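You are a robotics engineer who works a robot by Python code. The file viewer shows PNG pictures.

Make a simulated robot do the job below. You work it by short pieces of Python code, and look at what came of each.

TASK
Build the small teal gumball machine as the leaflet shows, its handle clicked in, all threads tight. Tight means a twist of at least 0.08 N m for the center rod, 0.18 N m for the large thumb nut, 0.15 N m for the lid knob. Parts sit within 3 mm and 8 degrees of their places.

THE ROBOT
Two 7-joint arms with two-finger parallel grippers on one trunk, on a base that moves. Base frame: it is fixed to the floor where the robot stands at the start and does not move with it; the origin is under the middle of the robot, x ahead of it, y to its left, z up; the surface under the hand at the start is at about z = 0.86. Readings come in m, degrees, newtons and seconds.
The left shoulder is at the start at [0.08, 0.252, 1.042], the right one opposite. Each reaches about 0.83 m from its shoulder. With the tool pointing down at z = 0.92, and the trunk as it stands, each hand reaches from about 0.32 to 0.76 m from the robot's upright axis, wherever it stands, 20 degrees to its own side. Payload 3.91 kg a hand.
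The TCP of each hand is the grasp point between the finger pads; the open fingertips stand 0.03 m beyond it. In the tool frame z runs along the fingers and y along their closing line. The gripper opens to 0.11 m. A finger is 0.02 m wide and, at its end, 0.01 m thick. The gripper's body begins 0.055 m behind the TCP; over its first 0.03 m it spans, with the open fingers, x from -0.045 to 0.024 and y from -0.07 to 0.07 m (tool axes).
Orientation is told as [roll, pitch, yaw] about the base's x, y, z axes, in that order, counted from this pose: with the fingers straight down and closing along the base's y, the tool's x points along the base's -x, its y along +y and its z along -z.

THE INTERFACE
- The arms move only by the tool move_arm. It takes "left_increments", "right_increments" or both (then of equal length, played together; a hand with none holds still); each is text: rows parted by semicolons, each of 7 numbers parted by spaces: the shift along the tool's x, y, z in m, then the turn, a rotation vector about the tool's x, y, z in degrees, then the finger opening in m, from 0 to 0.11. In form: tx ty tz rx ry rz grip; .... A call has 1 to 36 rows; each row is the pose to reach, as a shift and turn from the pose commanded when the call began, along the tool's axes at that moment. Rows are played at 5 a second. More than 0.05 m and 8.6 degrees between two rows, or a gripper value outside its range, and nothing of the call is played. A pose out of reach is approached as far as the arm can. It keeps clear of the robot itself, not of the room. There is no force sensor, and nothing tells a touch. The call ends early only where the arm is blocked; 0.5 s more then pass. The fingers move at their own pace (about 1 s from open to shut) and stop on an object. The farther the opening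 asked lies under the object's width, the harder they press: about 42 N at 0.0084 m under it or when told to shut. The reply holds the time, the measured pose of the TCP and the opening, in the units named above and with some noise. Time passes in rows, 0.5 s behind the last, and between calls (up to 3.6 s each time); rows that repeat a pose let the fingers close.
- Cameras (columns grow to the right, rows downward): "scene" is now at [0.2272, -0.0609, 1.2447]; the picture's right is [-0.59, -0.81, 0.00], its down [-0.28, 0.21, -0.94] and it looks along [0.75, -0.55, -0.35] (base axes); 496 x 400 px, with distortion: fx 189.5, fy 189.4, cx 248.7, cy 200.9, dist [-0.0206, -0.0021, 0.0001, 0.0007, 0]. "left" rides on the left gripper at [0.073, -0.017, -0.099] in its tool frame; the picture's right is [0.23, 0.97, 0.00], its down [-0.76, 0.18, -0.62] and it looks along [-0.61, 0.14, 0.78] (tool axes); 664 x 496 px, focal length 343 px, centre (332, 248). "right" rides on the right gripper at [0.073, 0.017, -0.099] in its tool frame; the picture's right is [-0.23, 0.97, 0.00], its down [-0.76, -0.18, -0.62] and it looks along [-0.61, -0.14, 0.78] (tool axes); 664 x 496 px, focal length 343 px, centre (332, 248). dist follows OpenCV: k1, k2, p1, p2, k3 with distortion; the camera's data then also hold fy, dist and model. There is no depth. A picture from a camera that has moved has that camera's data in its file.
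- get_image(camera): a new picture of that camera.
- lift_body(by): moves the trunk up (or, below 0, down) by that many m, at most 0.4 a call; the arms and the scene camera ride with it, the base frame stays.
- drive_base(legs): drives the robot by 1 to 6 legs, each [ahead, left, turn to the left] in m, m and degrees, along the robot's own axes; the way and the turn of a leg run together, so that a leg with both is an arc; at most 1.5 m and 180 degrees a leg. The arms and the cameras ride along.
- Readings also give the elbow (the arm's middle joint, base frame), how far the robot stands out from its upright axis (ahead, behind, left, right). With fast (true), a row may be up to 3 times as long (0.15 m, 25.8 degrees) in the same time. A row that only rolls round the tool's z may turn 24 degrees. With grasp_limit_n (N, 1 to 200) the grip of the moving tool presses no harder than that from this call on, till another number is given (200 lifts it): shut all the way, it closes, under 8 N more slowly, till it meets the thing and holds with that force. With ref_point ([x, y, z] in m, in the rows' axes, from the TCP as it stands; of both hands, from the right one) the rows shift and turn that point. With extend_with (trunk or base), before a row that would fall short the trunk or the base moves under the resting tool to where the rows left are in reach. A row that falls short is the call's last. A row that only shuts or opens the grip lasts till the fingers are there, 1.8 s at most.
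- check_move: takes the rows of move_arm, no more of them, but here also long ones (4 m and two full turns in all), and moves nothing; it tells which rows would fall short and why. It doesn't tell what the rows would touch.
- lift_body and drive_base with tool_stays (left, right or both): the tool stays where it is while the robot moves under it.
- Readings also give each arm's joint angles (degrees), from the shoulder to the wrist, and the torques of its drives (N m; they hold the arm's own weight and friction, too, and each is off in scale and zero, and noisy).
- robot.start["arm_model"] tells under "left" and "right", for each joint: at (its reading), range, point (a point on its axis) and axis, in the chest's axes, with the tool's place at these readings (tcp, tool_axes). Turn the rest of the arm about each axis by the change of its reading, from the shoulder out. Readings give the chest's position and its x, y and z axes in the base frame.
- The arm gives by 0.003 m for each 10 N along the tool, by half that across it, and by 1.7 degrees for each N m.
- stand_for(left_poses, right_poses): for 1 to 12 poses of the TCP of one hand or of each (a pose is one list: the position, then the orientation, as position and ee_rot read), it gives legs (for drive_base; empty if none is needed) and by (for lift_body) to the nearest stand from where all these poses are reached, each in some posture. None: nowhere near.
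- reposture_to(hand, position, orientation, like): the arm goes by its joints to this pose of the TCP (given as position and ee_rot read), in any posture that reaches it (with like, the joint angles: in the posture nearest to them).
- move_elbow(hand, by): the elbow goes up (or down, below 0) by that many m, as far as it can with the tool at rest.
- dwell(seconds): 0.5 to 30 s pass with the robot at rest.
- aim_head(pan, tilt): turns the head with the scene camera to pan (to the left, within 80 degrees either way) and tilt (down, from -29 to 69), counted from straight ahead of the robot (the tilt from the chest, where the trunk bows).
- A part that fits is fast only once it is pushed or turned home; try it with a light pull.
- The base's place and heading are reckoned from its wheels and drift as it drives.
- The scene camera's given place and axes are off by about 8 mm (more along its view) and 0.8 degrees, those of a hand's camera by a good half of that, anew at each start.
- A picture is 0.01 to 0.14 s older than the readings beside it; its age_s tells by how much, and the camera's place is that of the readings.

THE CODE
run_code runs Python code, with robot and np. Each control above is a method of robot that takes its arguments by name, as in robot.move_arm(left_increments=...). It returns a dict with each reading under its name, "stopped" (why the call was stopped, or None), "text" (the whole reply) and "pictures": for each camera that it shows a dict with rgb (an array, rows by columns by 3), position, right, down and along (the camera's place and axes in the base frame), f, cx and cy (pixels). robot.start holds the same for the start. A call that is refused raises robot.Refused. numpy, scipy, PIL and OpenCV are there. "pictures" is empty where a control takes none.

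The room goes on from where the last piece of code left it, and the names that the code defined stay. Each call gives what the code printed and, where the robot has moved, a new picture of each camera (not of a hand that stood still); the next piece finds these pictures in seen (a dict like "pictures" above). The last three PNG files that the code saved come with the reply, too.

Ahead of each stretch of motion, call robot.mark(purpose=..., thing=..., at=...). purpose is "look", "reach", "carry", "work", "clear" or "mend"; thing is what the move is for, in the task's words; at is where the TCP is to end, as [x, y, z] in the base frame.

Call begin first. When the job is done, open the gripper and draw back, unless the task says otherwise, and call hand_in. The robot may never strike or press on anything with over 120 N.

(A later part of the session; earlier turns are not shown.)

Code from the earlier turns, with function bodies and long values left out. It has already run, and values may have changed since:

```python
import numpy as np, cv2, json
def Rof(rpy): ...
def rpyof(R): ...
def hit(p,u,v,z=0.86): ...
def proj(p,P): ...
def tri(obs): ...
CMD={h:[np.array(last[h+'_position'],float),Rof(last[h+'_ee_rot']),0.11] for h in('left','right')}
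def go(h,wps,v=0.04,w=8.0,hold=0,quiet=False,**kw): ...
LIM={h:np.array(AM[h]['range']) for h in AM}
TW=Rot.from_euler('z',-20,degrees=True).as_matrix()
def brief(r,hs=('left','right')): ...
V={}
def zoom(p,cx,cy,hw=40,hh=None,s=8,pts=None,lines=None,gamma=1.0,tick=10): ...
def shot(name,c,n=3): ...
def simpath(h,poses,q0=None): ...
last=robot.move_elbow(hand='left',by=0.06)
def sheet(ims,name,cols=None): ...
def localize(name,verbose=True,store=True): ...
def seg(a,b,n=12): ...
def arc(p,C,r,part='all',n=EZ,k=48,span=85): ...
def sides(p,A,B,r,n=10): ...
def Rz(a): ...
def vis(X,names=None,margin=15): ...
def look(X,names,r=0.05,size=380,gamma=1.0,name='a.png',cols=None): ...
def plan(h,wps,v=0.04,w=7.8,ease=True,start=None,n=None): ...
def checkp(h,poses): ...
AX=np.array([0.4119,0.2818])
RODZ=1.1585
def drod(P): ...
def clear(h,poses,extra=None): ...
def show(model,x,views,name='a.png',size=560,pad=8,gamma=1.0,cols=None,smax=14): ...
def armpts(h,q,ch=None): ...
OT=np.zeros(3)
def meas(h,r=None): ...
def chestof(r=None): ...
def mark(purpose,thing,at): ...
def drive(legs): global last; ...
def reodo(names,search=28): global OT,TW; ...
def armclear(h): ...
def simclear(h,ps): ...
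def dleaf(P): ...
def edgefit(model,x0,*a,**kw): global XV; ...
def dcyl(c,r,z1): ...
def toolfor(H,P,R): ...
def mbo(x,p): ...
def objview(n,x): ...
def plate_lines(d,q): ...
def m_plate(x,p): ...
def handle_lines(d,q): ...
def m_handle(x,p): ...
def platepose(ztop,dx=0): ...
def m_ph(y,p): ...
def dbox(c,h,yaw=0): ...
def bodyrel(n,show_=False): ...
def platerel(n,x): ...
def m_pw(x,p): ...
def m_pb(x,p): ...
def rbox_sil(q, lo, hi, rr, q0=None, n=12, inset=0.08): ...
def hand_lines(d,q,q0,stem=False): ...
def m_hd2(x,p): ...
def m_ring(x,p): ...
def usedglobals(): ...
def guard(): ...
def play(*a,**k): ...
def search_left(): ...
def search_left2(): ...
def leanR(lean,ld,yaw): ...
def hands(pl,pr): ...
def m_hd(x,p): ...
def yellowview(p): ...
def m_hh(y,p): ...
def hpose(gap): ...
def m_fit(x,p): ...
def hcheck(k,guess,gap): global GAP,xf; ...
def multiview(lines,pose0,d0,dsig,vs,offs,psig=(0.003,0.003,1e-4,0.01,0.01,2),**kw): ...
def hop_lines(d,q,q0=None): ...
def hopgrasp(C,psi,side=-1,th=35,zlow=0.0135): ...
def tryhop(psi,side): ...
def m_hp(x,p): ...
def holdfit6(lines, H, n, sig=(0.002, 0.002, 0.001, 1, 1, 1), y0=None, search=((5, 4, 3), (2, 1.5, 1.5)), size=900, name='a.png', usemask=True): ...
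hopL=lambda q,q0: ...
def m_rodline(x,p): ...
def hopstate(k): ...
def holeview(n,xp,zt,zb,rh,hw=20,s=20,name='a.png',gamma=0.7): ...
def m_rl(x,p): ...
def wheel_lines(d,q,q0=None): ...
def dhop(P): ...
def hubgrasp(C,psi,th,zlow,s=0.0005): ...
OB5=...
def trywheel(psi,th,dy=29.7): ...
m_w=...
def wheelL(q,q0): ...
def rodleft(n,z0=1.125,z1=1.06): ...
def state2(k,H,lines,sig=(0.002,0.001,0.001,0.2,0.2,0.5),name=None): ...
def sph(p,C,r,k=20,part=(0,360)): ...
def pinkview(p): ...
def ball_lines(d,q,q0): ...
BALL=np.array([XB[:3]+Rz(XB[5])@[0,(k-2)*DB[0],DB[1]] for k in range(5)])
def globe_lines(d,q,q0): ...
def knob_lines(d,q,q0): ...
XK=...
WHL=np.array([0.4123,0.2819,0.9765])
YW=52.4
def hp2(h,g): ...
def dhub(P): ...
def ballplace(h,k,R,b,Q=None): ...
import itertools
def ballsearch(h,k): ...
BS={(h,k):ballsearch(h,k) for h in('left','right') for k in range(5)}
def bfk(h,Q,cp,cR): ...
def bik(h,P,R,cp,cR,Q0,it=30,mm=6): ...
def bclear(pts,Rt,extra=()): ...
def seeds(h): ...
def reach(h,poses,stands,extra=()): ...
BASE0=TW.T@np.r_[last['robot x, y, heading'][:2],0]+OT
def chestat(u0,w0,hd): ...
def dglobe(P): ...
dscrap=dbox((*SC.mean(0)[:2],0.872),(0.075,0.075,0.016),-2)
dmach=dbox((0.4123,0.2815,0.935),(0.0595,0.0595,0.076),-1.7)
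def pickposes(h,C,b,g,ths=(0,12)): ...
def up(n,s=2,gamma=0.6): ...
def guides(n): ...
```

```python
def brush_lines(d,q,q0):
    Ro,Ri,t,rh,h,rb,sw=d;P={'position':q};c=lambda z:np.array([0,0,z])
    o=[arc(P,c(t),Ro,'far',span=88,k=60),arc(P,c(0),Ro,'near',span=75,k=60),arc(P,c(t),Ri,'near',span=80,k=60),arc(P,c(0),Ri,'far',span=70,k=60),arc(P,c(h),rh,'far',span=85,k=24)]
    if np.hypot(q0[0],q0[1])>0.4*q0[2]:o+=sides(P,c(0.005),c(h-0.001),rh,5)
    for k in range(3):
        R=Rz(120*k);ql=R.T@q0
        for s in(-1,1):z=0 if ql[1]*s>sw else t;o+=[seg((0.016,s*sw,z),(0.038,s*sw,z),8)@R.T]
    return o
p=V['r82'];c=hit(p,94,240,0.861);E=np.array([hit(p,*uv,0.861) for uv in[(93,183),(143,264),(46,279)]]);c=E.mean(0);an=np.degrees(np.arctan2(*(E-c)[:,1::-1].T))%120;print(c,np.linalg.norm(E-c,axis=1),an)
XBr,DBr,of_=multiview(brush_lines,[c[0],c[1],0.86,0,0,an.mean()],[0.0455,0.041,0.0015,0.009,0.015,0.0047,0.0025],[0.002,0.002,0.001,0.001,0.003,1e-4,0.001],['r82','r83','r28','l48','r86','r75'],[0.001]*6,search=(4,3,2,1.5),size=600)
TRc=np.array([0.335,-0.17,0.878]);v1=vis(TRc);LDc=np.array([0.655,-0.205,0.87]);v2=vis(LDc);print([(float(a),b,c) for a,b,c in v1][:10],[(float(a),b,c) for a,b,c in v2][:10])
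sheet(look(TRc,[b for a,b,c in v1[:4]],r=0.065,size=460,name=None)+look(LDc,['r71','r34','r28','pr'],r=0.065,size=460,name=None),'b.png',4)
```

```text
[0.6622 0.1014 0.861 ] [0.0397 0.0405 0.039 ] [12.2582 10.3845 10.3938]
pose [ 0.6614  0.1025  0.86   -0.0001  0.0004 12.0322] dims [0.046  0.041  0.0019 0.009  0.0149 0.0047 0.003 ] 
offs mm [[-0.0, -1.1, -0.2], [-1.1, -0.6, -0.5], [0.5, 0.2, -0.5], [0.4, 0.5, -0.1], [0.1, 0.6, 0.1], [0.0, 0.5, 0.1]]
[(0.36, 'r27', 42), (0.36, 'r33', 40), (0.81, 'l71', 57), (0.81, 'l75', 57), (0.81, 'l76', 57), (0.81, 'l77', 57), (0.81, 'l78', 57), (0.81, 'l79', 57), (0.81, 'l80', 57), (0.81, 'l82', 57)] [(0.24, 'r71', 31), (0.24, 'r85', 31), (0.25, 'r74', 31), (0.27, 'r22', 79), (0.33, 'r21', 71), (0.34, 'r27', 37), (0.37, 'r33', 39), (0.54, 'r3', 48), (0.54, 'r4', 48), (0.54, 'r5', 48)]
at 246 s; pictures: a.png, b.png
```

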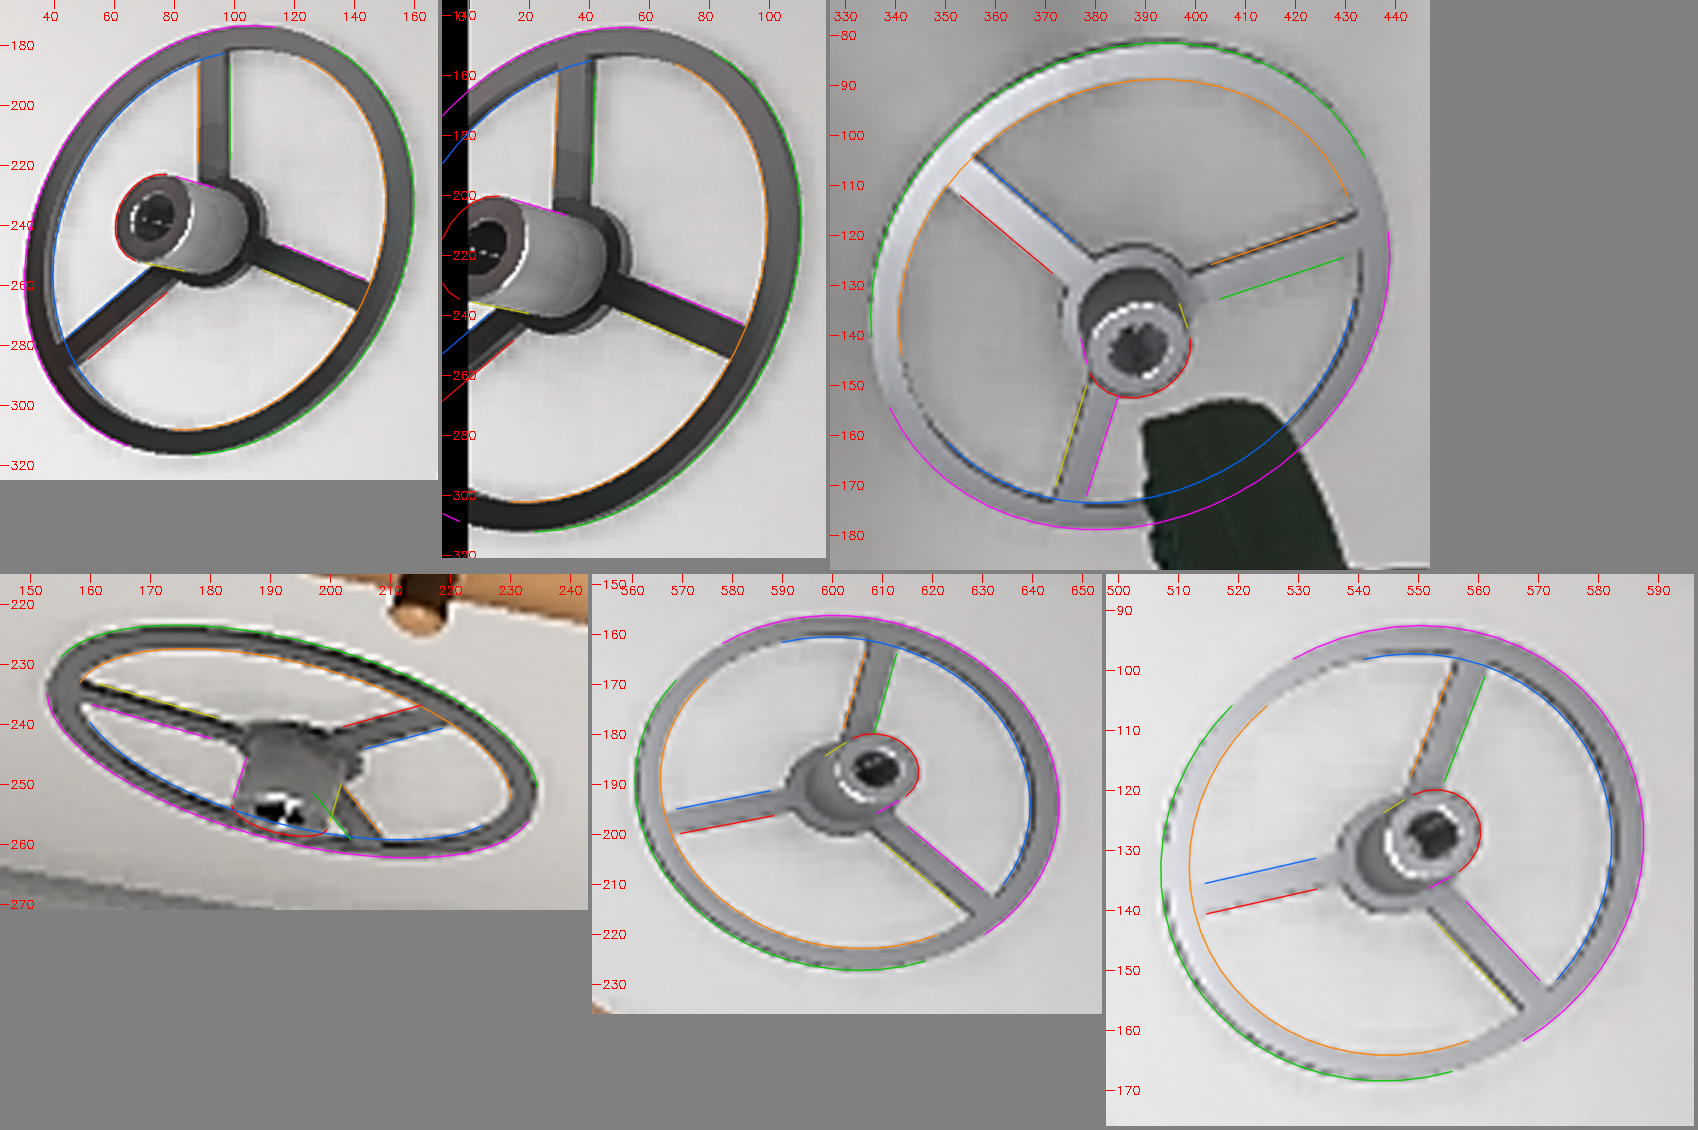

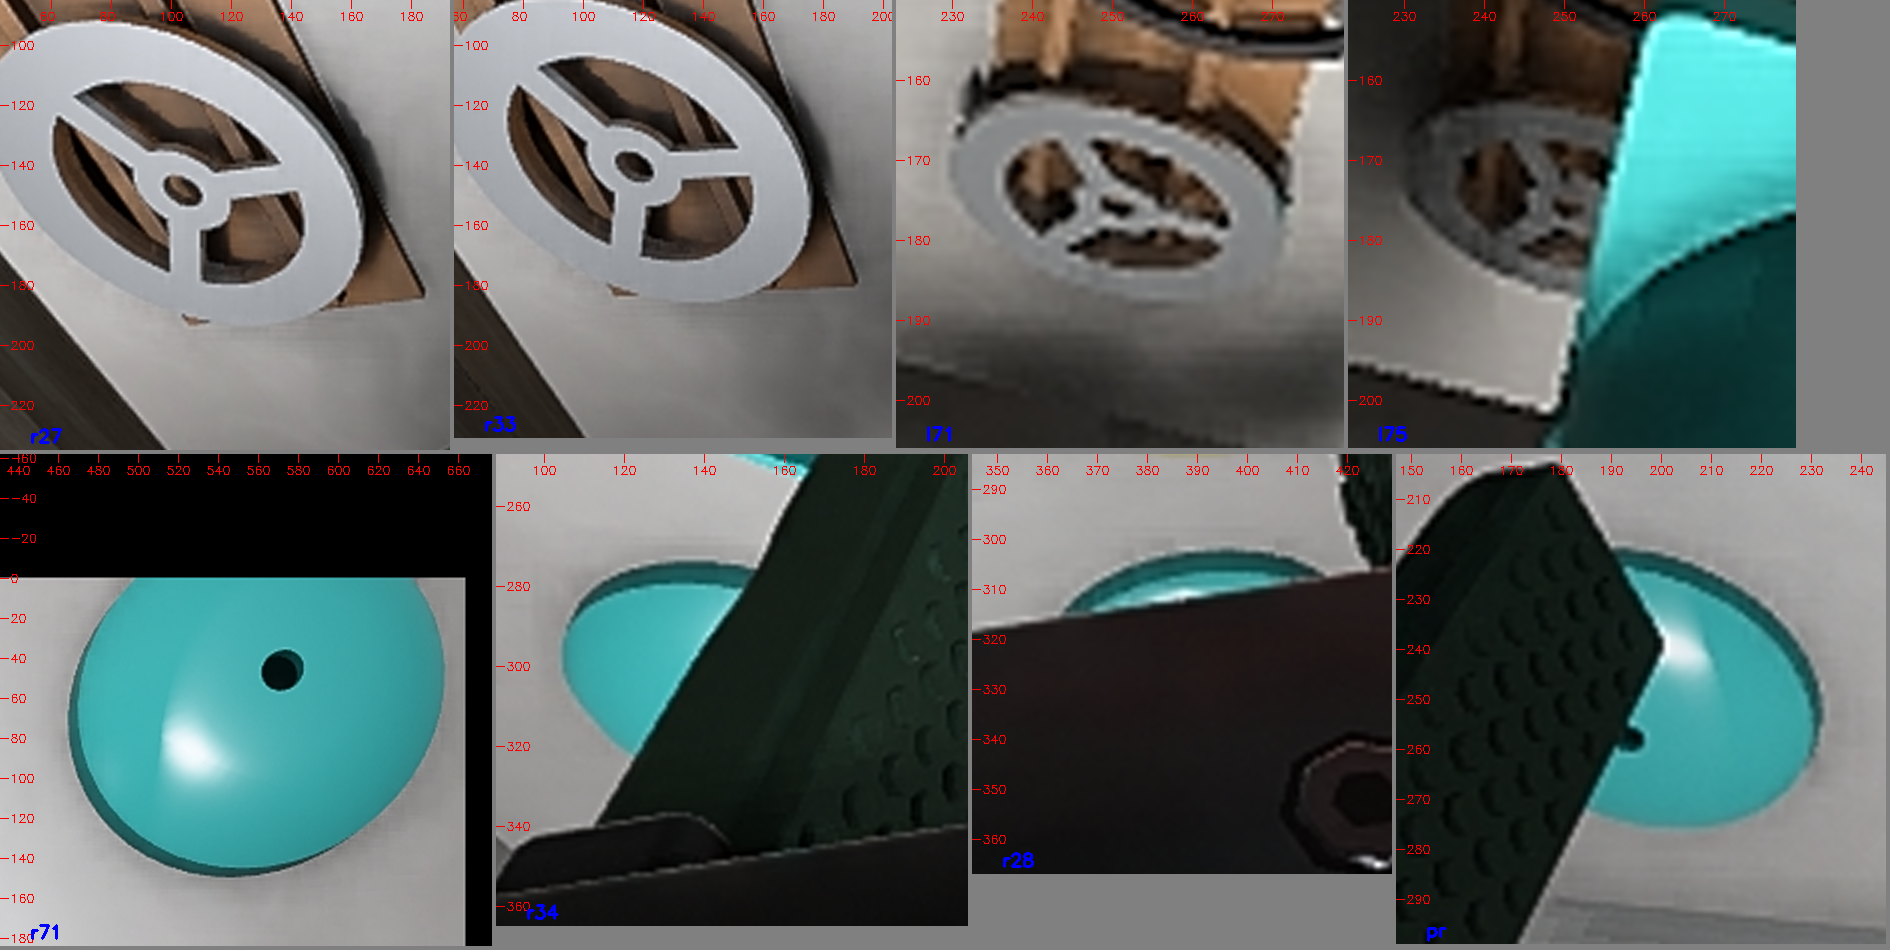

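```python
STN=[(0.15,0.42,-25),(0.15,0.48,-25),(0.16,0.48,-35),(0.16,0.54,-35)]
def rep(h,name,groups,extra=()):
    flat=[p for g in groups.values() for p in g];c,Q=reach(h,flat,STN,extra);i=0;out=[]
    for k,g in groups.items():out.append(np.maximum(c[:,i:i+len(g)].min(1),-0.099));i+=len(g)
    print(name,list(groups));print((np.array(out).T*1e3).round().astype(int))
G_={}
for psi in(170,185,200,215,230,245):
    P,R=hubgrasp(XBr[:3],psi,50,0.0032);H=(R.T@(XBr[:3]-P),R.T@Rz(XBr[5]));G_[psi]=[(P,R),toolfor(H,[*AX,RODZ+0.01],Rz(-1.6)),toolfor(H,[*AX,0.997],Rz(-1.6))]
rep('right','brush',G_)
G_={psi:[hopgrasp([0.3486,-0.03,0.8716],psi,-1,35,-0.0015)] for psi in(150,180,210,240,270)};rep('right','gasket pick',G_)
G_={psi:[hopgrasp([*AX,z],psi,-1,35,-0.0015) for z in(1.012,1.17)] for psi in(180,210,240,270)};rep('right','gasket place',G_)
vert=lambda C,dz,yaws:{y:[(np.array(C)+[0,0,d],Rof((0,0,y))) for d in np.atleast_1d(dz)] for y in yaws}
rep('right','top ring',vert([0.335,-0.17,0.875],0.028,(0,90,180,270)))
rep('right','washer',vert([0.501,0.078,0.872],0.028,(0,90,180,270)))
rep('right','rod top',vert([*AX,1.13],(0.028,0.07),(0,90,180,270)))
rep('left','rod top',vert([*AX,1.13],(0.028,0.07),(0,90,180,270)))
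rep('left','globe pick',vert([0.66,0.5285,0.974],(0.03,0.2),(0,90,180,270)))
rep('left','globe over rod',vert([*AX,1.118],(0.03,0.195),(0,90,180,270)))
rep('left','nut',{(y,t):[(np.array([0.527,0.31,0.861])-Rof((0,t,y))@[0,0,0.029],Rof((0,t,y)))] for y,t in[(0,0),(90,0),(180,0),(270,0)]},(dglobe,lambda P:np.linalg.norm(P-[*AX,1.059],axis=1)-0.072))
rep('left','knob',vert([*XK[:2],0.863],0.03,(0,90,180,270)))
```

```text
brush [170, 185, 200, 215, 230, 245]
[[-99 -99 -99 -99 -99 -99]
 [-99 -99 -99 -99 -99 -99]
 [-99 -99 -99 -99 -99 -99]
 [-99 -99 -99 -99 -99 -99]]
gasket pick [150, 180, 210, 240, 270]
[[302 310 310 310 310]
 [300 300 300 300 299]
 [302 326 326 326 314]
 [302 329 328 310 259]]
gasket place [180, 210, 240, 270]
[[-99  47  48  48]
 [-99  48  48  48]
 [-99  48  48  48]
 [ 48  48  48  48]]
top ring [0, 90, 180, 270]
[[310 310 310 310]
 [300 300 300 300]
 [326 326 326 326]
 [312 312 312 312]]
washer [0, 90, 180, 270]
[[170 170 171 170]
 [170 170 171 170]
 [164 165 165 165]
 [106 149 149 149]]
rod top [0, 90, 180, 270]
[[79 79 79 79]
 [79 79 79 79]
 [79 79 79 79]
 [79 79 79 79]]
rod top [0, 90, 180, 270]
[[79 79 79 79]
 [79 79 79 79]
 [79 79 79 79]
 [79 79 79 79]]
globe pick [0, 90, 180, 270]
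[[ 62  62  62  62]
 [ 60 -32  60  60]
 [ 47 -99  48  47]
 [ 43 -99  43  43]]
globe over rod [0, 90, 180, 270]
[[69 69 69 69]
 [69 69 69 69]
 [69 69 69 69]
 [69 69 69 69]]
nut [(0, 0), (90, 0), (180, 0), (270, 0)]
[[ 0  0  0 -1]
 [ 0  0  0 -1]
 [ 0  0  0 -1]
 [ 0  0  0 -1]]
knob [0, 90, 180, 270]
[[ 39 -37  38  39]
 [ 48  48  48  48]
 [ 58  58  58  58]
 [ 58  58  58  58]]
at 246 s; pictures: none, as the robot has not moved
```

```python
STN=[(0.0156,0.2355,0),(0.15,0.42,-25),(0.15,0.48,-25),(0.16,0.48,-35)]
for i,nm in enumerate(('pick','top','bottom')):
    G_={}
    for psi in(170,185,200,215,230,245,260,280):
        P,R=hubgrasp(XBr[:3],psi,50,0.0032);H=(R.T@(XBr[:3]-P),R.T@Rz(XBr[5]));G_[psi]=[[(P,R),toolfor(H,[*AX,RODZ+0.01],Rz(-1.6+XBr[5]+1.6)),toolfor(H,[*AX,0.997],Rz(XBr[5]))][i]]
    rep('right','brush '+nm,G_)
```

```text
brush pick [170, 185, 200, 215, 230, 245, 260, 280]
[[124 161 170 156 136 110 -99 -99]
 [-99 161 170 156 136 110 -99 -99]
 [-99 161 170 156 136 -99 -99 -99]
 [118 151 170 156 -99 -99 -99 -99]]
brush top [170, 185, 200, 215, 230, 245, 260, 280]
[[118 118 118 118 118 118 118 118]
 [-99 -99 -99 -99 -99 118 118 118]
 [-99 -99 -99 -99 -99 118 118 118]
 [-99 -99 -99 -99 118 118 118 118]]
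brush bottom [170, 185, 200, 215, 230, 245, 260, 280]
[[ 65  65  65  65  65  65  65  65]
 [-99 -99 -99 -99 -99  65  65  65]
 [-99 -99 -99 -99  65  65  65  65]
 [-99 -99 -99 -99  65  65  65  65]]
at 246 s; pictures: none, as the robot has not moved
```

```python
STN=[(0.15,0.42,-25),(0.15,0.46,-25),(0.15,0.46,-30),(0.16,0.48,-35)]
G_={}
for psi in(165,172,180,188,196):
    P,R=hubgrasp(XBr[:3],psi,48,0.0032);H=(R.T@(XBr[:3]-P),R.T@Rz(XBr[5]));G_[psi]=[(P,R),toolfor(H,[*AX,RODZ+0.01],Rz(118.4)),toolfor(H,[*AX,0.997],Rz(118.4))]
rep('right','brush',G_)
for k in range(5):
    o=BS['left',k];c,Q=reach('left',[(a[5],a[6]) for a in o],STN)
    print('hole',k,round(YW+72*k))
    for i,a in enumerate(o):
        if c[1:3,i].max()>0.015:print('  m %.1f th %d dphi %d rho %d drop %.1f'%(a[0]*1e3,a[1],a[2],a[3],a[4]*1e3),'rpy',rpyof(a[6]).round(0),'b',a[7][0].round(4),(c[:,i]*1e3).round(),Q[2,i].round(0))
for j in(0,2,4):
    o=pickposes('left',BALL[j],np.array([0,0,0.025]),0.024);c,Q=reach('left',o,STN);print('ball',j,[(a[2],a[3],int(c[2,i]*1e3)) for i,a in enumerate(o)])
```

```text
]]
hole 0 52
  m 4.7 th 22 dphi -60 rho 225 drop 14.2 rpy [16. 15. 40.] b -0.004 [24. 24. 24. 24.] [ 105.   18. -104.  104.  114.  -71.  146.]
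  m 4.3 th 22 dphi -45 rho 210 drop 12.9 rpy [11. 19. 39.] b -0.004 [28. 28. 28. 28.] [ 104.   21. -104.  108.  110.  -66.  147.]
  m 4.2 th 22 dphi -45 rho 225 drop 14.2 rpy [16. 15. 55.] b -0.004 [28. 28. 28. 28.] [ 105.   21. -105.  108.  111.  -65.  161.]
  m 4.4 th 22 dphi -30 rho 210 drop 12.9 rpy [11. 19. 54.] b -0.004 [31. 31. 31. 31.] [ 105.   24. -105.  112.  105.  -60.  164.]
  m 4.7 th 22 dphi -15 rho 15 drop 11.3 rpy [  -6.  -21. -126.] b 0.004 [33. 33. 33. 33.] [ 120.   20. -122.  117.  110.  -40.  -17.]
  m 4.7 th 22 dphi -15 rho 195 drop 11.3 rpy [ 6. 21. 54.] b -0.004 [33. 33. 33. 33.] [ 115.   23. -116.  117.  105.  -46.  166.]
  m 4.8 th 22 dphi 0 rho 0 drop 9.4 rpy [   0.  -22. -128.] b 0.004 [33. 33. 33. 33.] [ 106.   27. -108.  121.   89.  -52.   -5.]
  m 4.5 th 22 dphi 15 rho 345 drop 11.3 rpy [   6.  -21. -129.] b 0.004 [25. 25. 25. 25.] [ 129.   15. -130.  125.   87.  -28.    8.]
  m 4.8 th 30 dphi -45 rho 30 drop 14.6 rpy [ -16.  -26. -139.] b 0.004 [47. 47. 47. 47.] [ 97.  24. -98. 105. 113. -69. -39.]
  m 4.8 th 30 dphi -45 rho 210 drop 14.6 rpy [16. 26. 41.] b -0.004 [47. 47. 47. 47.] [ 100.   24. -102.  105.  116.  -66.  140.]
hole 1 124
  m 4.9 th 22 dphi -60 rho 225 drop 14.2 rpy [ 16.  15. 112.] b -0.004 [23. 23. 23. 23.] [ 107.   24. -107.  128.   78.  -54. -113.]
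  m 4.4 th 22 dphi -45 rho 210 drop 12.9 rpy [ 11.  19. 111.] b -0.004 [28. 28. 28. 28.] [ 109.   22. -109.  131.   70.  -56. -105.]
  m 4.5 th 22 dphi -15 rho 15 drop 11.3 rpy [ -6. -21. -54.] b 0.004 [33. 33. 33. 33.] [ 114.   13. -113.  133.   63.  -64.  102.]
  m 4.5 th 22 dphi -15 rho 195 drop 11.3 rpy [  6.  21. 126.] b -0.004 [33. 33. 33. 33.] [ 113.   14. -112.  133.   63.  -64.  -78.]
  m 4.8 th 22 dphi 0 rho 0 drop 9.4 rpy [  0. -22. -56.] b 0.004 [33. 33. 33. 33.] [ 109.   11. -109.  132.   63.  -74.  102.]
  m 4.7 th 22 dphi 15 rho 345 drop 11.3 rpy [  6. -21. -57.] b 0.004 [33. 33. 33. 33.] [ 111.    6. -109.  130.   66.  -79.  103.]
  m 4.8 th 30 dphi 45 rho 330 drop 14.6 rpy [ 16. -26. -44.] b 0.004 [46. 46. 46. 46.] [ 120.   -8. -114.  124.   77.  -83.  122.]
hole 2 196
  m 4.3 th 22 dphi -75 rho 240 drop 15.1 rpy [  19.   11. -177.] b -0.003 [18. 18. 18. 18.] [ 112.    6. -109.  127.   66.  -70.  -21.]
  m 4.9 th 22 dphi -60 rho 225 drop 14.2 rpy [  16.   15. -176.] b -0.004 [23. 23. 23. 23.] [ 113.    1. -109.  125.   69.  -75.  -21.]
  m 4.8 th 22 dphi -45 rho 210 drop 12.9 rpy [  11.   19. -177.] b -0.004 [27. 27. 27. 27.] [ 114.   -3. -110.  121.   74.  -78.  -22.]
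  m 4.1 th 22 dphi -45 rho 225 drop 14.2 rpy [  16.   15. -161.] b -0.004 [28. 28. 28. 28.] [ 113.   -2. -109.  122.   73.  -80.   -7.]
  m 4.4 th 22 dphi -30 rho 210 drop 12.9 rpy [  11.   19. -162.] b -0.004 [31. 31. 31. 31.] [ 118.   -7. -111.  117.   81.  -78.   -9.]
  m 4.7 th 22 dphi -15 rho 15 drop 11.3 rpy [ -6. -21.  18.] b 0.004 [11. 32. 32. -4.] [ 133.  -17. -121.  113.   98.  -62.  166.]
  m 4.7 th 22 dphi -15 rho 195 drop 11.3 rpy [   6.   21. -162.] b -0.004 [32. 32. 32. 32.] [ 123.  -12. -115.  113.   91.  -74.  -13.]
  m 5.1 th 22 dphi 0 rho 0 drop 9.4 rpy [  0. -22.  16.] b 0.004 [33. 30. 33. 33.] [ 129.  -17. -119.  108.  102.  -68.  160.]
  m 5.1 th 22 dphi 15 rho 345 drop 11.3 rpy [  6. -21.  15.] b 0.004 [32. 22. 32. 32.] [ 127.  -17. -119.  103.  108.  -72.  154.]
  m 4.1 th 22 dphi 60 rho 120 drop 15.1 rpy [ -19.   11. -165.] b -0.003 [24. 14. 24. 24.] [ 126.  -17. -123.   92.  127.  -74.  -46.]
  m 5.0 th 30 dphi -45 rho 30 drop 14.6 rpy [-16. -26.   5.] b 0.004 [41. 46. 43. 32.] [ 116.   -7. -112.  124.   68.  -82.  166.]
  m 5.0 th 30 dphi -45 rho 210 drop 14.6 rpy [  16.   26. -175.] b -0.004 [46. 46. 46. 46.] [ 121.   -8. -114.  124.   70.  -77.  -12.]
hole 3 268
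  m 4.4 th 22 dphi -75 rho 240 drop 15.1 rpy [  19.   11. -105.] b -0.003 [18. 18. 18. 18.] [ 125.  -14. -118.  104.   99.  -72.   33.]
  m 4.9 th 22 dphi -60 rho 225 drop 14.2 rpy [  16.   15. -104.] b -0.004 [23. 19. 23. 23.] [ 123.  -14. -117.   99.  103.  -77.   27.]
  m 4.1 th 22 dphi -60 rho 240 drop 15.1 rpy [ 19.  11. -90.] b -0.003 [24. 18. 24. 24.] [ 124.  -15. -118.   99.  105.  -75.   42.]
  m 4.9 th 22 dphi -45 rho 210 drop 12.9 rpy [  11.   19. -105.] b -0.004 [27. 12. 27. 27.] [ 125.  -17. -121.   94.  113.  -75.   20.]
  m 4.4 th 22 dphi -45 rho 225 drop 14.2 rpy [ 16.  15. -89.] b -0.004 [28. 13. 28. 28.] [ 125.  -17. -121.   94.  113.  -75.   35.]
  m 4.0 th 22 dphi -30 rho 15 drop 11.3 rpy [ -6. -21.  75.] b 0.004 [21.  9. 18. 18.] [ 118.  -14. -117.   89.  112.  -82. -163.]
  m 4.5 th 22 dphi -30 rho 210 drop 12.9 rpy [ 11.  19. -90.] b -0.004 [31. 10. 27. 29.] [ 124.  -17. -122.   90.  118.  -77.   29.]
  m 5.1 th 22 dphi -15 rho 15 drop 11.3 rpy [ -6. -21.  90.] b 0.004 [23. 12. 20. 21.] [ 117.  -14. -117.   86.  117.  -83. -153.]
  m 5.1 th 22 dphi -15 rho 195 drop 11.3 rpy [  6.  21. -90.] b -0.004 [32. 12. 27. 30.] [ 123.  -17. -123.   86.  125.  -77.   23.]
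  m 5.4 th 22 dphi 0 rho 0 drop 9.4 rpy [  0. -22.  88.] b 0.004 [23. 16. 20. 22.] [ 115.  -12. -116.   84.  119.  -84. -157.]
  m 5.1 th 22 dphi 15 rho 345 drop 11.3 rpy [  6. -21.  87.] b 0.004 [28. 21. 26. 29.] [ 113.   -9. -115.   83.  121.  -84. -160.]
  m 4.0 th 22 dphi 30 rho 345 drop 11.3 rpy [  6. -21. 102.] b 0.004 [31. 28. 31. 31.] [ 113.   -6. -115.   83.  125.  -81. -149.]
  m 4.1 th 22 dphi 60 rho 120 drop 15.1 rpy [-19.  11. -93.] b -0.003 [25. 25. 25. 25.] [ 99.   4. -98.  88. 111. -86.  20.]
  m 5.0 th 30 dphi 45 rho 330 drop 14.6 rpy [ 16. -26. 100.] b 0.004 [47. 41. 47. 47.] [ 108.   -5. -113.   77.  130.  -86. -155.]
hole 4 340
  m 4.1 th 22 dphi -75 rho 240 drop 15.1 rpy [ 19.  11. -33.] b -0.003 [19. 19. 19. 19.] [ 106.   -3. -105.   87.  106.  -95.   83.]
  m 4.9 th 22 dphi -60 rho 225 drop 14.2 rpy [ 16.  15. -32.] b -0.004 [23. 23. 23. 23.] [ 107.   -2. -107.   86.  111.  -92.   79.]
  m 4.1 th 22 dphi -60 rho 240 drop 15.1 rpy [ 19.  11. -18.] b -0.003 [25. 25. 25. 25.] [ 105.   -2. -105.   86.  109.  -94.   95.]
  m 4.6 th 22 dphi -45 rho 210 drop 12.9 rpy [ 11.  19. -33.] b -0.004 [28. 28. 28. 28.] [ 105.    1. -106.   86.  113.  -90.   76.]
  m 4.4 th 22 dphi -45 rho 225 drop 14.2 rpy [ 16.  15. -17.] b -0.004 [28. 28. 28. 28.] [  93.    2.  -91.   85.  100. -103.   95.]
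  m 4.5 th 22 dphi -30 rho 210 drop 12.9 rpy [ 11.  19. -18.] b -0.004 [31. 31. 31. 31.] [ 104.    3. -105.   87.  115.  -87.   89.]
  m 5.1 th 22 dphi -15 rho 15 drop 11.3 rpy [ -6. -21. 162.] b 0.004 [33. 33. 33. 33.] [ 98.   8. -98.  89. 110. -88. -90.]
  m 5.1 th 22 dphi -15 rho 195 drop 11.3 rpy [  6.  21. -18.] b -0.004 [33. 33. 33. 33.] [ 103.    7. -104.   89.  115.  -83.   87.]
  m 5.1 th 22 dphi 0 rho 0 drop 9.4 rpy [  0. -22. 160.] b 0.004 [34. 34. 34. 34.] [ 97.  12. -97.  92. 110. -83. -92.]
  m 4.8 th 22 dphi 15 rho 345 drop 11.3 rpy [  6. -21. 159.] b 0.004 [33. 33. 33. 33.] [ 97.  15. -96.  97. 108. -78. -92.]
  m 5.0 th 30 dphi -45 rho 30 drop 14.6 rpy [-16. -26. 149.] b 0.004 [47. 42. 47. 47.] [ 115.   -8. -122.   77.  134.  -86. -115.]
  m 5.0 th 30 dphi -45 rho 210 drop 14.6 rpy [ 16.  26. -31.] b -0.004 [47. 44. 47. 47.] [ 113.   -7. -119.   77.  131.  -88.   66.]
  m 5.0 th 30 dphi 45 rho 330 drop 14.6 rpy [ 16. -26. 172.] b 0.004 [47. 47. 47. 47.] [  98.   24. -100.  105.  110.  -60.  -82.]
ball 0 [(12, 60, 10), (12, 90, 41), (-12, 180, 70), (-12, 210, 68), (-12, 240, 57)]
ball 2 [(0, 0, 37), (0, 90, 37), (0, 120, 37), (0, 150, 37), (0, 180, 37), (0, 210, 37), (0, 240, 37), (0, 270, 37), (0, 300, 37), (0, 330, 37), (12, 0, 74), (12, 30, 70), (12, 60, 29), (12, 90, 39), (12, 240, 26), (12, 300, 57), (12, 330, 69), (-12, 90, 42), (-12, 120, 58), (-12, 150, 69), (-12, 180, 74), (-12, 240, 58), (-12, 270, 39)]
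ball 4 [(0, 0, 38), (0, 30, 38), (0, 120, 38), (0, 150, 38), (0, 180, 38), (0, 210, 38), (0, 240, 38), (0, 300, 38), (12, 270, 41), (-12, 90, 41)]
at 246 s; pictures: none, as the robot has not moved
```

```python
STN=[(0.15,0.43,-25)];rep('right','brush',G_)
p,R,g=CMD['right'];st=(p,R,0.031);e=Rz(221)@[1,0,0]
pp=plan('right',[(p+[0,0,0.008],None,None,0.005),(p+[0,0,0.04]+0.003*e,None,None,0.015),(p+[0,0,0.055]+0.04*e+[0.01,-0.02,0],None,0.031,0.025),((0.47,0.09,1.07),(0,47,213),0.031),((0.595,-0.035,1.05),(0,45,205),0.031)],v=0.04,start=st)
OB5['wheel']=dcyl(WHL[:2],0.046,0.985);clear('right',[st]+pp,OB5);r_=checkp('right',pp);simclear('right',pp)
if 'every row' in r_['text']:
    mark('clear','yellow wheel',pp[-1][0])
    play(right=[st],quiet=True);play(right=pp)
    shot('l91','left');localize('l91',store=False)
    xw=np.r_[WHL,0,0,YW]
    for s in((3,),(2,1.5,1.5)):xw=edgefit(m_w,xw,['l91'],[0.002,0.002,0.002,1,1,1.5],search=s)
    show(m_w,xw,['l91'],size=800,pad=25)
```

```text
brush [165, 172, 180, 188, 196]
[[61 61 61 61 61]]
right clearances {'rod-finger': (0.0055, 5), 'hop-finger': (0.0055, 0), 'body-finger': (0.0119, 0), 'wheel-finger': (0.0, 0), 'hop-body': (0.0218, 0), 'rod-cam': (0.0148, 2)}
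right 16 rows: every row is in reach
right sim min leaf/rod [0.197 0.065] end [0.459 0.318] q [ 128.   45. -143.  100. -115.   16.   51.] elbow [ 0.26 -0.24  1.35]
right W pos [ 0.5932 -0.0348  1.0519] rot [  -0.5   45.1 -155.4] grip 0.0307 | err mm [-1.8  0.2  1.9] deg [ 0.36  0.06 -0.06]
   q [115.5, 53.1, -123.5, 100.1, -111.6, 27.3, 38.4] tau [24.61, -2.8, 8.18, 1.27, -0.2, -0.58, 0.0] elbow [ 0.243 -0.27   1.3  ]
t 249.9 stopped None {"right joints allow a turn about the tool's z of": [140.0, -230.0]} chest [0.006 0.238 1.255] base [0.0954, 0.2139, -19.7]
l91 n 20 in 17 med 0.45 true tcp [0.3915 0.415  1.2647] -read mm [-0.1  0.1  0.4] deg [-0.03 -0.01 -0.01] sd [0.7 0.6 0.7]
fit [ 0.4123  0.2817  0.977  -0.0609 -0.0343 52.0866] +- [0.0001 0.0005 0.0007 0.2871 0.2974 0.2327] n 144 / 176 med 0.15
fit [ 0.4122  0.2821  0.9774 -0.0422  0.0454 52.0246] +- [0.0002 0.0006 0.0007 0.2984 0.3118 0.2385] n 134 / 176 med 0.12
at 250 s; pictures: scene, right, a.png
```

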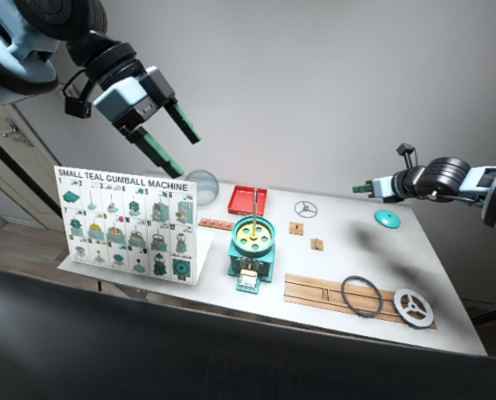

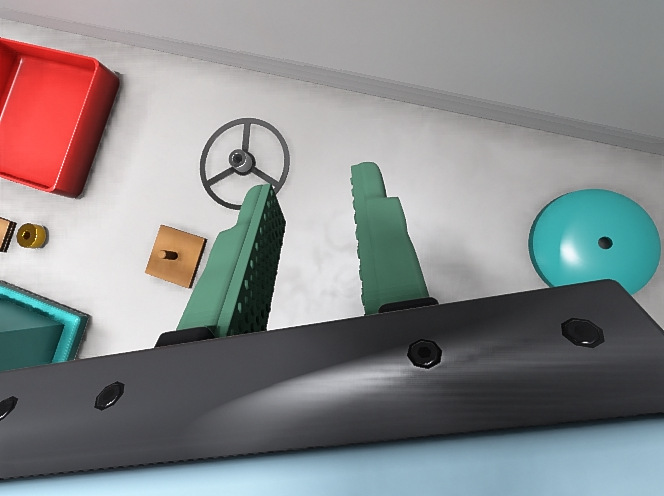

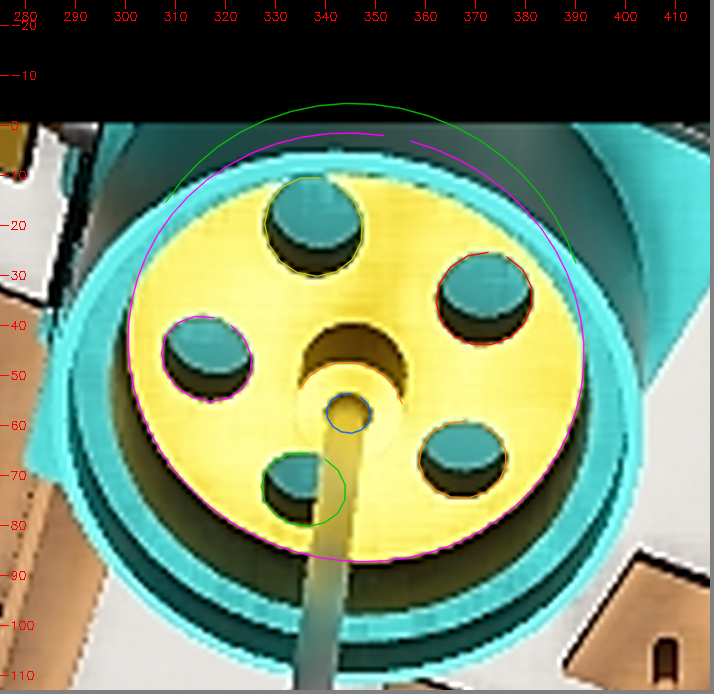

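```python
shot('r91','right');localize('r91',store=False)
def basenow():
    x,y,hd=last['robot x, y, heading'];v=TW.T@[np.cos(np.radians(hd)),np.sin(np.radians(hd)),0];return TW.T@np.array([x,y,0])+OT,np.degrees(np.arctan2(v[1],v[0]))
def legto(u,w,hd):
    b,h0=basenow();th=hd-h0;d=Rz(-h0-th/2)@(np.array([u,w,0])-b)/np.sinc(np.radians(th/2)/np.pi);return [round(float(d[0]),4),round(float(d[1]),4),round(float(th),2)]
def sweep(leg,extra=()):
    b,h0=basenow();o={}
    for h in('left','right'):
        S,rad,_=armpts(h,last[h+'_joint angles']);P,R=meas(h);Q=np.vstack(list(hp2(h,CMD[h][2]).values()))@R.T+P;S=np.vstack([S,Q]);rad=np.r_[rad,np.zeros(len(Q))];m=[]
        for f in np.linspace(0,1,21):
            th=leg[2]*f;d=Rz(h0+th/2)@[leg[0]*f,leg[1]*f,0]*np.sinc(np.radians(th/2)/np.pi);X=(S-b)@Rz(th).T+b+d
            m.append([(fn(X)-rad).min() for fn in(dleaf,drod,dglobe,dmach,lambda P:0.77-P[:,0])+tuple(extra)])
        o[h]=np.min(m,0).round(3)
    print('sweep leaf/rod/globe/machine/wall',o);return min(v.min() for v in o.values())
leg=legto(0.15,0.43,-25);print(basenow(),leg)
if sweep(leg)>0.03:
    mark('reach','gumballs',BALL[4]+[0,0,0.025])
    drive([leg]);print(basenow());shot('l92','left');shot('r92','right');reodo(['l92','r92']);print(basenow());brief(last)
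```

```text
r91 n 10 in 5 med 1.14 true tcp [ 0.594  -0.0334  1.0525] -read mm [0.7 1.4 0.6] deg [ 0.13 -0.07  0.09] sd [0.5 0.5 0.6]
(array([0.0155, 0.2355, 0.    ]), np.float64(0.1823444596978857)) [0.0903, 0.2207, -25.18]
sweep leaf/rod/globe/machine/wall {'left': array([0.098, 0.142, 0.271, 0.231, 0.11 ]), 'right': array([0.402, 0.275, 0.472, 0.224, 0.14 ])}
est axes: [[0.6935, -0.7015, -0.1643], [0.7111, 0.7031, -0.0003], [0.1157, -0.1166, 0.9864]]
head pan, tilt: [9.9, 44.9]
(array([0.1453, 0.4329, 0.    ]), np.float64(-25.31765554030212))
l92 17; r92 12; odo fix [0.003  0.005  0.4055] med 0.67 in 27 / 29
l92 n 17 in 15 med 0.3 true tcp [0.5663 0.4346 1.2643] -read mm [ 0.2 -0.1  0.2] deg [-0.02 -0.04  0.03] sd [0.6 0.6 0.7]
r92 n 12 in 10 med 0.42 true tcp [ 0.5595 -0.0568  1.0528] -read mm [-0.5 -0.2  0.5] deg [ 0.02  0.02 -0.01] sd [0.5 0.5 0.4]
(array([0.148 , 0.4353, 0.    ]), np.float64(-24.91218140279369))
left W pos [0.566  0.4346 1.2641] rot [  -0.2  -28.3 -110. ] grip 0.0993 | err mm [ 1.4 -0.7 -0.7] deg [-0.16  0.15  0.14]
   q [120.1, 55.6, -82.5, 113.7, 122.2, -81.0, -22.1] tau [13.15, -1.91, 7.63, -2.01, 0.21, 0.38, 0.05] elbow [0.549 0.807 1.331]
right W pos [ 0.5601 -0.0566  1.0523] rot [ -0.4  45.1 179.6] grip 0.0307 | err mm [-1.5  1.   1.9] deg [ 0.35 -0.1  -0.06]
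   q [115.5, 53.1, -123.5, 100.2, -111.7, 27.4, 38.6] tau [23.66, -3.39, 7.53, 1.38, -0.19, -0.63, 0.03] elbow [ 0.14  -0.121  1.296]
t 253.3 stopped None {} chest [0.143 0.438 1.254] base [0.2846, 0.3554, -45.2]
at 253 s; pictures: scene, right, left
```

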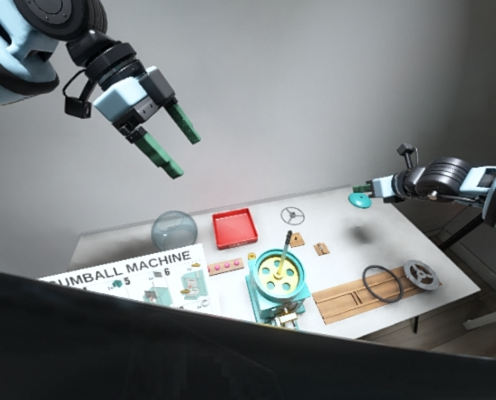

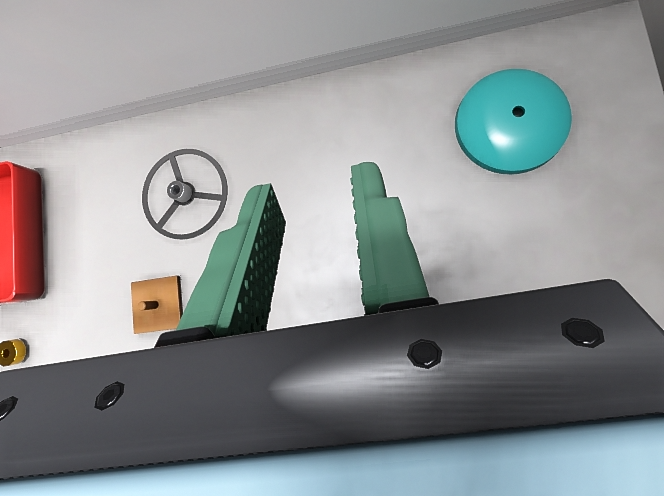

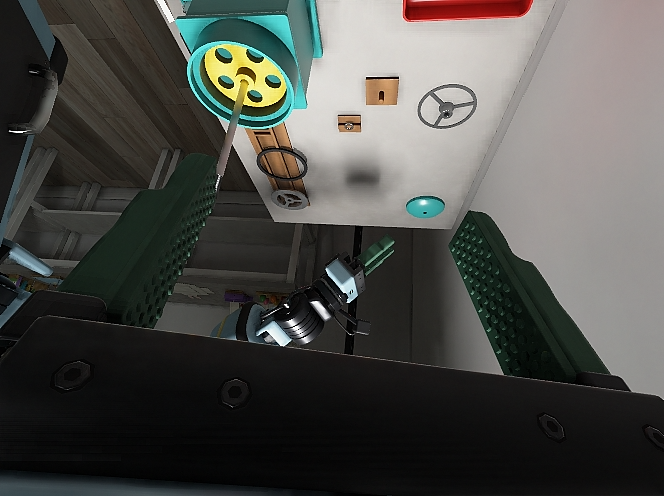

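```python
WHL=np.array([0.4123,0.2819,0.9767]);YW=52.1
HOLE=np.array([WHL+[0.0301*np.cos(np.radians(YW+72*k)),0.0301*np.sin(np.radians(YW+72*k)),0.0085] for k in range(5)])
QL=hp2('left',0.020);QLb=np.vstack([QL['body'],QL['wrist'],QL['cam']]);BB=np.array([0.0058,0,0.0252])
def placepose(k,th,dphi,rho,b=BB):
    az=YW+72*k;R=leanR(th,az+dphi,az+dphi+180+rho);F=(QL['finger']-b)@R.T;C=HOLE[k]+[0,0,0.0025-F[:,2].min()]
    for i in range(10):
        if min(dhop(F+C).min(),dhub(F+C).min())>=0.003:break
        C[2]+=0.001
    A=(QLb-b)@R.T+C;return C-R@b,R,C[2]-0.9842,drod(A).min(),dleaf(A).min(),drod(F+C).min()
def handclear(h,ps,fns):
    return np.array([[fn(np.vstack(list(hp2(h,max(g,0.015)).values()))@R.T+p).min() for fn in fns] for p,R,g in ps])
def armsim(h,ps,q0=None,extra=()):
    o=simpath(h,ps,q0);Q=np.array([a[0] for a in o]);c=chestof();_,Rt,pts,_=bfk(h,Q,c[0],c[1]);return Q,np.array([a[1] for a in o]),bclear(pts,Rt,extra)
qs={}
p0=(np.array([0.53,0.42,1.15]),Rof((0,0,240)),0.02);q00=simpath('left',plan('left',[p0]))[-1][0];print(q00.round(0))
for k in range(5):
    res=[]
    for th,dphi,rho in itertools.product((24,27,30),range(-45,46,15),range(-45,46,15)):
        P,R,drop,cr,cl,cf=placepose(k,th,dphi,rho)
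        if drop<0.0165 and cr>0.009 and cl>0.02 and cf>0.008:res.append([P,R,drop,cr,th,dphi,rho])
    out=[]
    for P,R,drop,cr,th,dphi,rho in res:
        yw=rpyof(R)[2]%360;yw+=360*(yw<50);Rm=Rof((0,0,(yw+240)/2))
        Q,e,c=armsim('left',plan('left',[(p0[0]*0.5+0.5*(P+[0,0,0.19]),Rm,None),(P+[0,0,0.19],R,None),(P,R,None)],start=p0,v=0.06,w=16),q00)
        m=np.minimum(Q-LIM['left'][:,0],LIM['left'][:,1]-Q).min()
        out.append((round(min(cr,c.min()-0.008,0.016)-drop*0.8+min(m,10)*0.0005-e.max(),4),th,dphi,rho,round(drop,4),round(cr,3),round(c.min(),3),round(m),rpyof(R).round(0).tolist(),Q[-1].round(0).tolist()))
    print('hole',k)
    for r in sorted(out,reverse=True)[:4]:print('  ',*r)
```

```text
[119.  41. -95. 122. 106. -89. -15.]
hole 0
   0.0103 30 -30 15 0.0134 0.02 0.036 23 [-8.0, -29.0, -141.0] [93.0, 27.0, -94.0, 111.0, 106.0, -67.0, -40.0]
   0.0102 24 0 0 0.0096 0.013 0.031 21 [0.0, -24.0, -128.0] [98.0, 29.0, -100.0, 122.0, 88.0, -58.0, -11.0]
   0.0088 27 -30 15 0.0141 0.015 0.041 23 [-8.0, -26.0, -141.0] [95.0, 26.0, -95.0, 112.0, 104.0, -67.0, -37.0]
   0.0085 27 -15 0 0.0157 0.017 0.042 23 [0.0, -27.0, -143.0] [95.0, 29.0, -95.0, 118.0, 97.0, -62.0, -33.0]
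hole 1
   0.0103 30 30 -15 0.0134 0.019 0.048 11 [8.0, -29.0, -43.0] [129.0, -9.0, -119.0, 132.0, 69.0, -69.0, 129.0]
   0.0088 27 0 0 0.0127 0.017 0.044 6 [-0.0, -27.0, -56.0] [119.0, 7.0, -117.0, 137.0, 56.0, -66.0, 110.0]
   0.0086 24 0 0 0.0096 0.012 0.037 8 [-0.0, -24.0, -56.0] [119.0, 7.0, -117.0, 135.0, 60.0, -64.0, 107.0]
   0.0082 27 30 -15 0.0141 0.014 0.041 12 [8.0, -26.0, -43.0] [128.0, -7.0, -118.0, 131.0, 71.0, -67.0, 126.0]
hole 2
   0.0067 30 -30 15 0.0134 0.019 0.048 3 [-8.0, -29.0, 3.0] [137.0, -20.0, -120.0, 122.0, 84.0, -62.0, 165.0]
   0.0055 27 -30 15 0.0141 0.014 0.041 5 [-8.0, -26.0, 3.0] [136.0, -18.0, -120.0, 121.0, 85.0, -60.0, 162.0]
   0.0053 24 0 0 0.0096 0.012 0.036 2 [-0.0, -24.0, 16.0] [136.0, -21.0, -121.0, 111.0, 104.0, -63.0, 159.0]
   0.0052 27 0 0 0.0117 0.017 0.043 0 [-0.0, -27.0, 16.0] [136.0, -23.0, -121.0, 110.0, 104.0, -65.0, 160.0]
hole 3
   0.002 30 30 -15 0.0134 0.02 0.027 0 [8.0, -29.0, 101.0] [98.0, -7.0, -99.0, 78.0, 112.0, -101.0, -147.0]
   0.0019 27 30 -15 0.0141 0.015 0.023 0 [8.0, -26.0, 101.0] [96.0, -5.0, -97.0, 81.0, 108.0, -101.0, -145.0]
   -0.0013 24 30 -15 0.0147 0.01 0.019 1 [7.0, -23.0, 102.0] [94.0, -3.0, -93.0, 84.0, 104.0, -101.0, -142.0]
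   -0.0014 27 30 -30 0.0152 0.012 0.023 0 [14.0, -23.0, 85.0] [95.0, -5.0, -95.0, 81.0, 107.0, -103.0, -159.0]
hole 4
   0.0117 27 0 0 0.0117 0.018 0.033 13 [0.0, -27.0, 160.0] [93.0, 10.0, -92.0, 90.0, 110.0, -89.0, -96.0]
   0.0103 30 30 -15 0.0134 0.02 0.025 24 [8.0, -29.0, 173.0] [90.0, 19.0, -90.0, 99.0, 109.0, -77.0, -84.0]
   0.0102 24 0 0 0.0096 0.013 0.035 14 [0.0, -24.0, 160.0] [94.0, 10.0, -93.0, 92.0, 108.0, -88.0, -94.0]
   0.01 30 0 0 0.0138 0.023 0.03 12 [0.0, -30.0, 160.0] [92.0, 10.0, -91.0, 88.0, 113.0, -91.0, -97.0]
at 253 s; pictures: none, as the robot has not moved
```

```python
FNS=(dleaf,drod,dmach,dscrap,dglobe)
def report(h,ps,fns=FNS,extra=()):
    hc=handclear(h,ps,fns);Q,e,c=armsim(h,ps,None,extra);m=np.minimum(Q-LIM[h][:,0],LIM[h][:,1]-Q)
    print(h,'hand min',hc.min(0).round(3),'at',hc.argmin(0),'| arm',c.min().round(3),'at',c.argmin(),'err',e.max().round(3),'margin',m.min(0).round(0),'q',Q[-1].round(0))
    r=checkp(h,ps);return hc.min(0),c.min(),'every row' in r['text']
def pickpose(j,rpy,b=np.array([0.0056,0,0.0254])):R=Rof(rpy);return BALL[j]-R@b,R
Pk,Rk=pickpose(0,(0,-12,225))
pp=plan('left',[(Pk+[0.01,0.02,0.17],Rk,0.03),(Pk+[0,0,0.03],Rk,0.025,0.03)],v=0.04)
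hc,ac,ok=report('left',pp);report('left',pp+plan('left',[(Pk,Rk,None)],start=pp[-1]))
if ok and hc.min()>0.01 and ac>0.02:
    mark('reach','gumball',Pk);play(left=pp);armclear('left');shot('l93','left');localize('l93',store=False)
```

```text
left hand min [0.032 0.098 0.018 0.04  0.061] at [ 6 10 10 10 10] | arm 0.035 at 10 err 0.0 margin [ 51.  56.  41.  26.  43.  34. 138.] q [  92.   33. -106.  110.   84.  -64.  -33.]
left 11 rows: every row is in reach
left hand min [0.032 0.098 0.018 0.03  0.041] at [ 6 10 10 11 11] | arm 0.026 at 11 err 0.0 margin [ 51.  55.  40.  26.  43.  34. 138.] q [  89.   32. -107.  107.   81.  -61.  -34.]
left 12 rows: every row is in reach
left W pos [0.5296 0.3576 0.9291] rot [   0.   -12.  -134.9] grip 0.0249 | err mm [ 3.4 -0.8  0. ] deg [-0.   -0.    0.09]
   q [92.1, 32.9, -105.2, 109.0, 84.4, -64.0, -33.7] tau [15.7, 0.48, 8.06, 1.63, 0.12, 0.07, 0.04] elbow [0.592 0.675 1.207]
t 256.1 stopped None {"left joints allow a turn about the tool's z of": [130.0, -210.0]} chest [0.143 0.438 1.254] base [0.2846, 0.3554, -45.2]
left arm: leaf 0.033 rod 0.114
l93 n 6 in 3 med 0.97 true tcp [0.5287 0.3571 0.9291] -read mm [-0.9 -0.5  0. ] deg [ 0.02  0.04 -0.06] sd [0.5 0.7 0.6]
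at 256 s; pictures: scene, left
```

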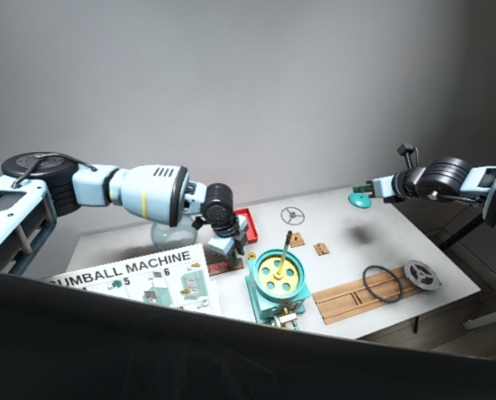

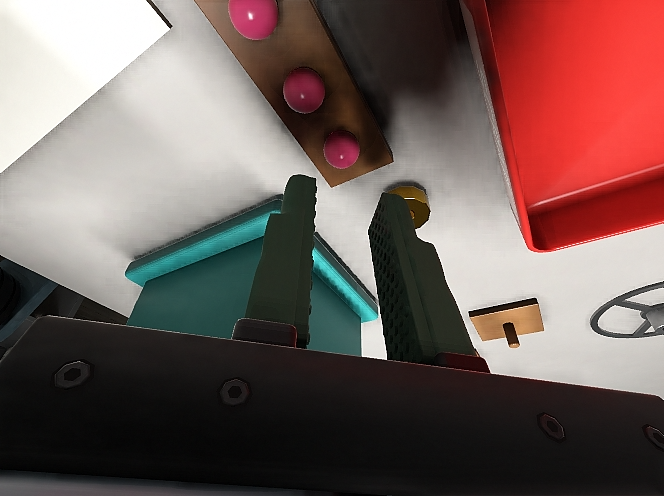

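```python
def pinkview(p):
    q=dict(p);r=p['rgb'].astype(float);m=np.clip(((r[...,2]-r[...,1])/(r[...,0]+10)-0.0)/0.12,0,1)*np.clip((r[...,0]-r[...,1]-10)/25,0,1)
    q['rgb']=np.repeat((m*255).astype(np.uint8)[...,None],3,2);q.pop('sm',None);return q
LEFTB=[0,1,2,3,4]
def rowfit(n,name='a.png',zs=0.002):
    p=V[n];m=lambda x,p:[sph(p,BALL[j]+x,0.0075,28) for j in LEFTB]
    x=edgefit(m,np.zeros(3),[pinkview(p)],[0.002,0.002,zs],search=(8,6,4,3),verbose=False,usemask=False)
    x=edgefit(m,x,[p],[0.001,0.001,0.001],search=(2,1.5,1.5),verbose=False,usemask=False)
    d=x-(p.get('ttool',p['tool'])[0]-CMD[p['cam']][0]);print('balls seen off mm',(x*1e3).round(1),'in command terms',(d*1e3).round(1))
    if name:show(m,x,[p],size=700,name=name,pad=15)
    return d
d=rowfit('l93','b.png')
Pt=Pk+d*0.8
go('left',[(Pt+[0,0,0.008],Rk,0.025,0.012),(Pt,Rk,0.024,0.004)])
shot('l94','left');d2=rowfit('l94');print('to go mm',((Pk+d2-CMD['left'][0])*1e3).round(1))
```

```text
balls seen off mm [ 0.   0.6 -0.2] in command terms [-2.5  1.9 -0.3]
left W pos [0.5249 0.3587 0.8988] rot [   0.  -12. -135.] grip 0.0249 | err mm [ 0.8 -1.2 -0. ] deg [-0.    0.   -0.01]
   q [88.9, 32.3, -106.5, 107.5, 81.0, -61.8, -33.6] tau [15.22, 0.47, 7.47, 1.5, -0.02, 0.19, 0.05] elbow [0.591 0.669 1.189]
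t 257.4 stopped None {"left joints allow a turn about the tool's z of": [140.0, -210.0]} chest [0.143 0.438 1.254] base [0.2846, 0.3554, -45.2]
balls seen off mm [ 0.5 -0.  -0.9] in command terms [-0.3  1.1 -0.8]
to go mm [ 1.7 -0.4 -0.6]
at 257 s; pictures: scene, left, b.png, a.png
```

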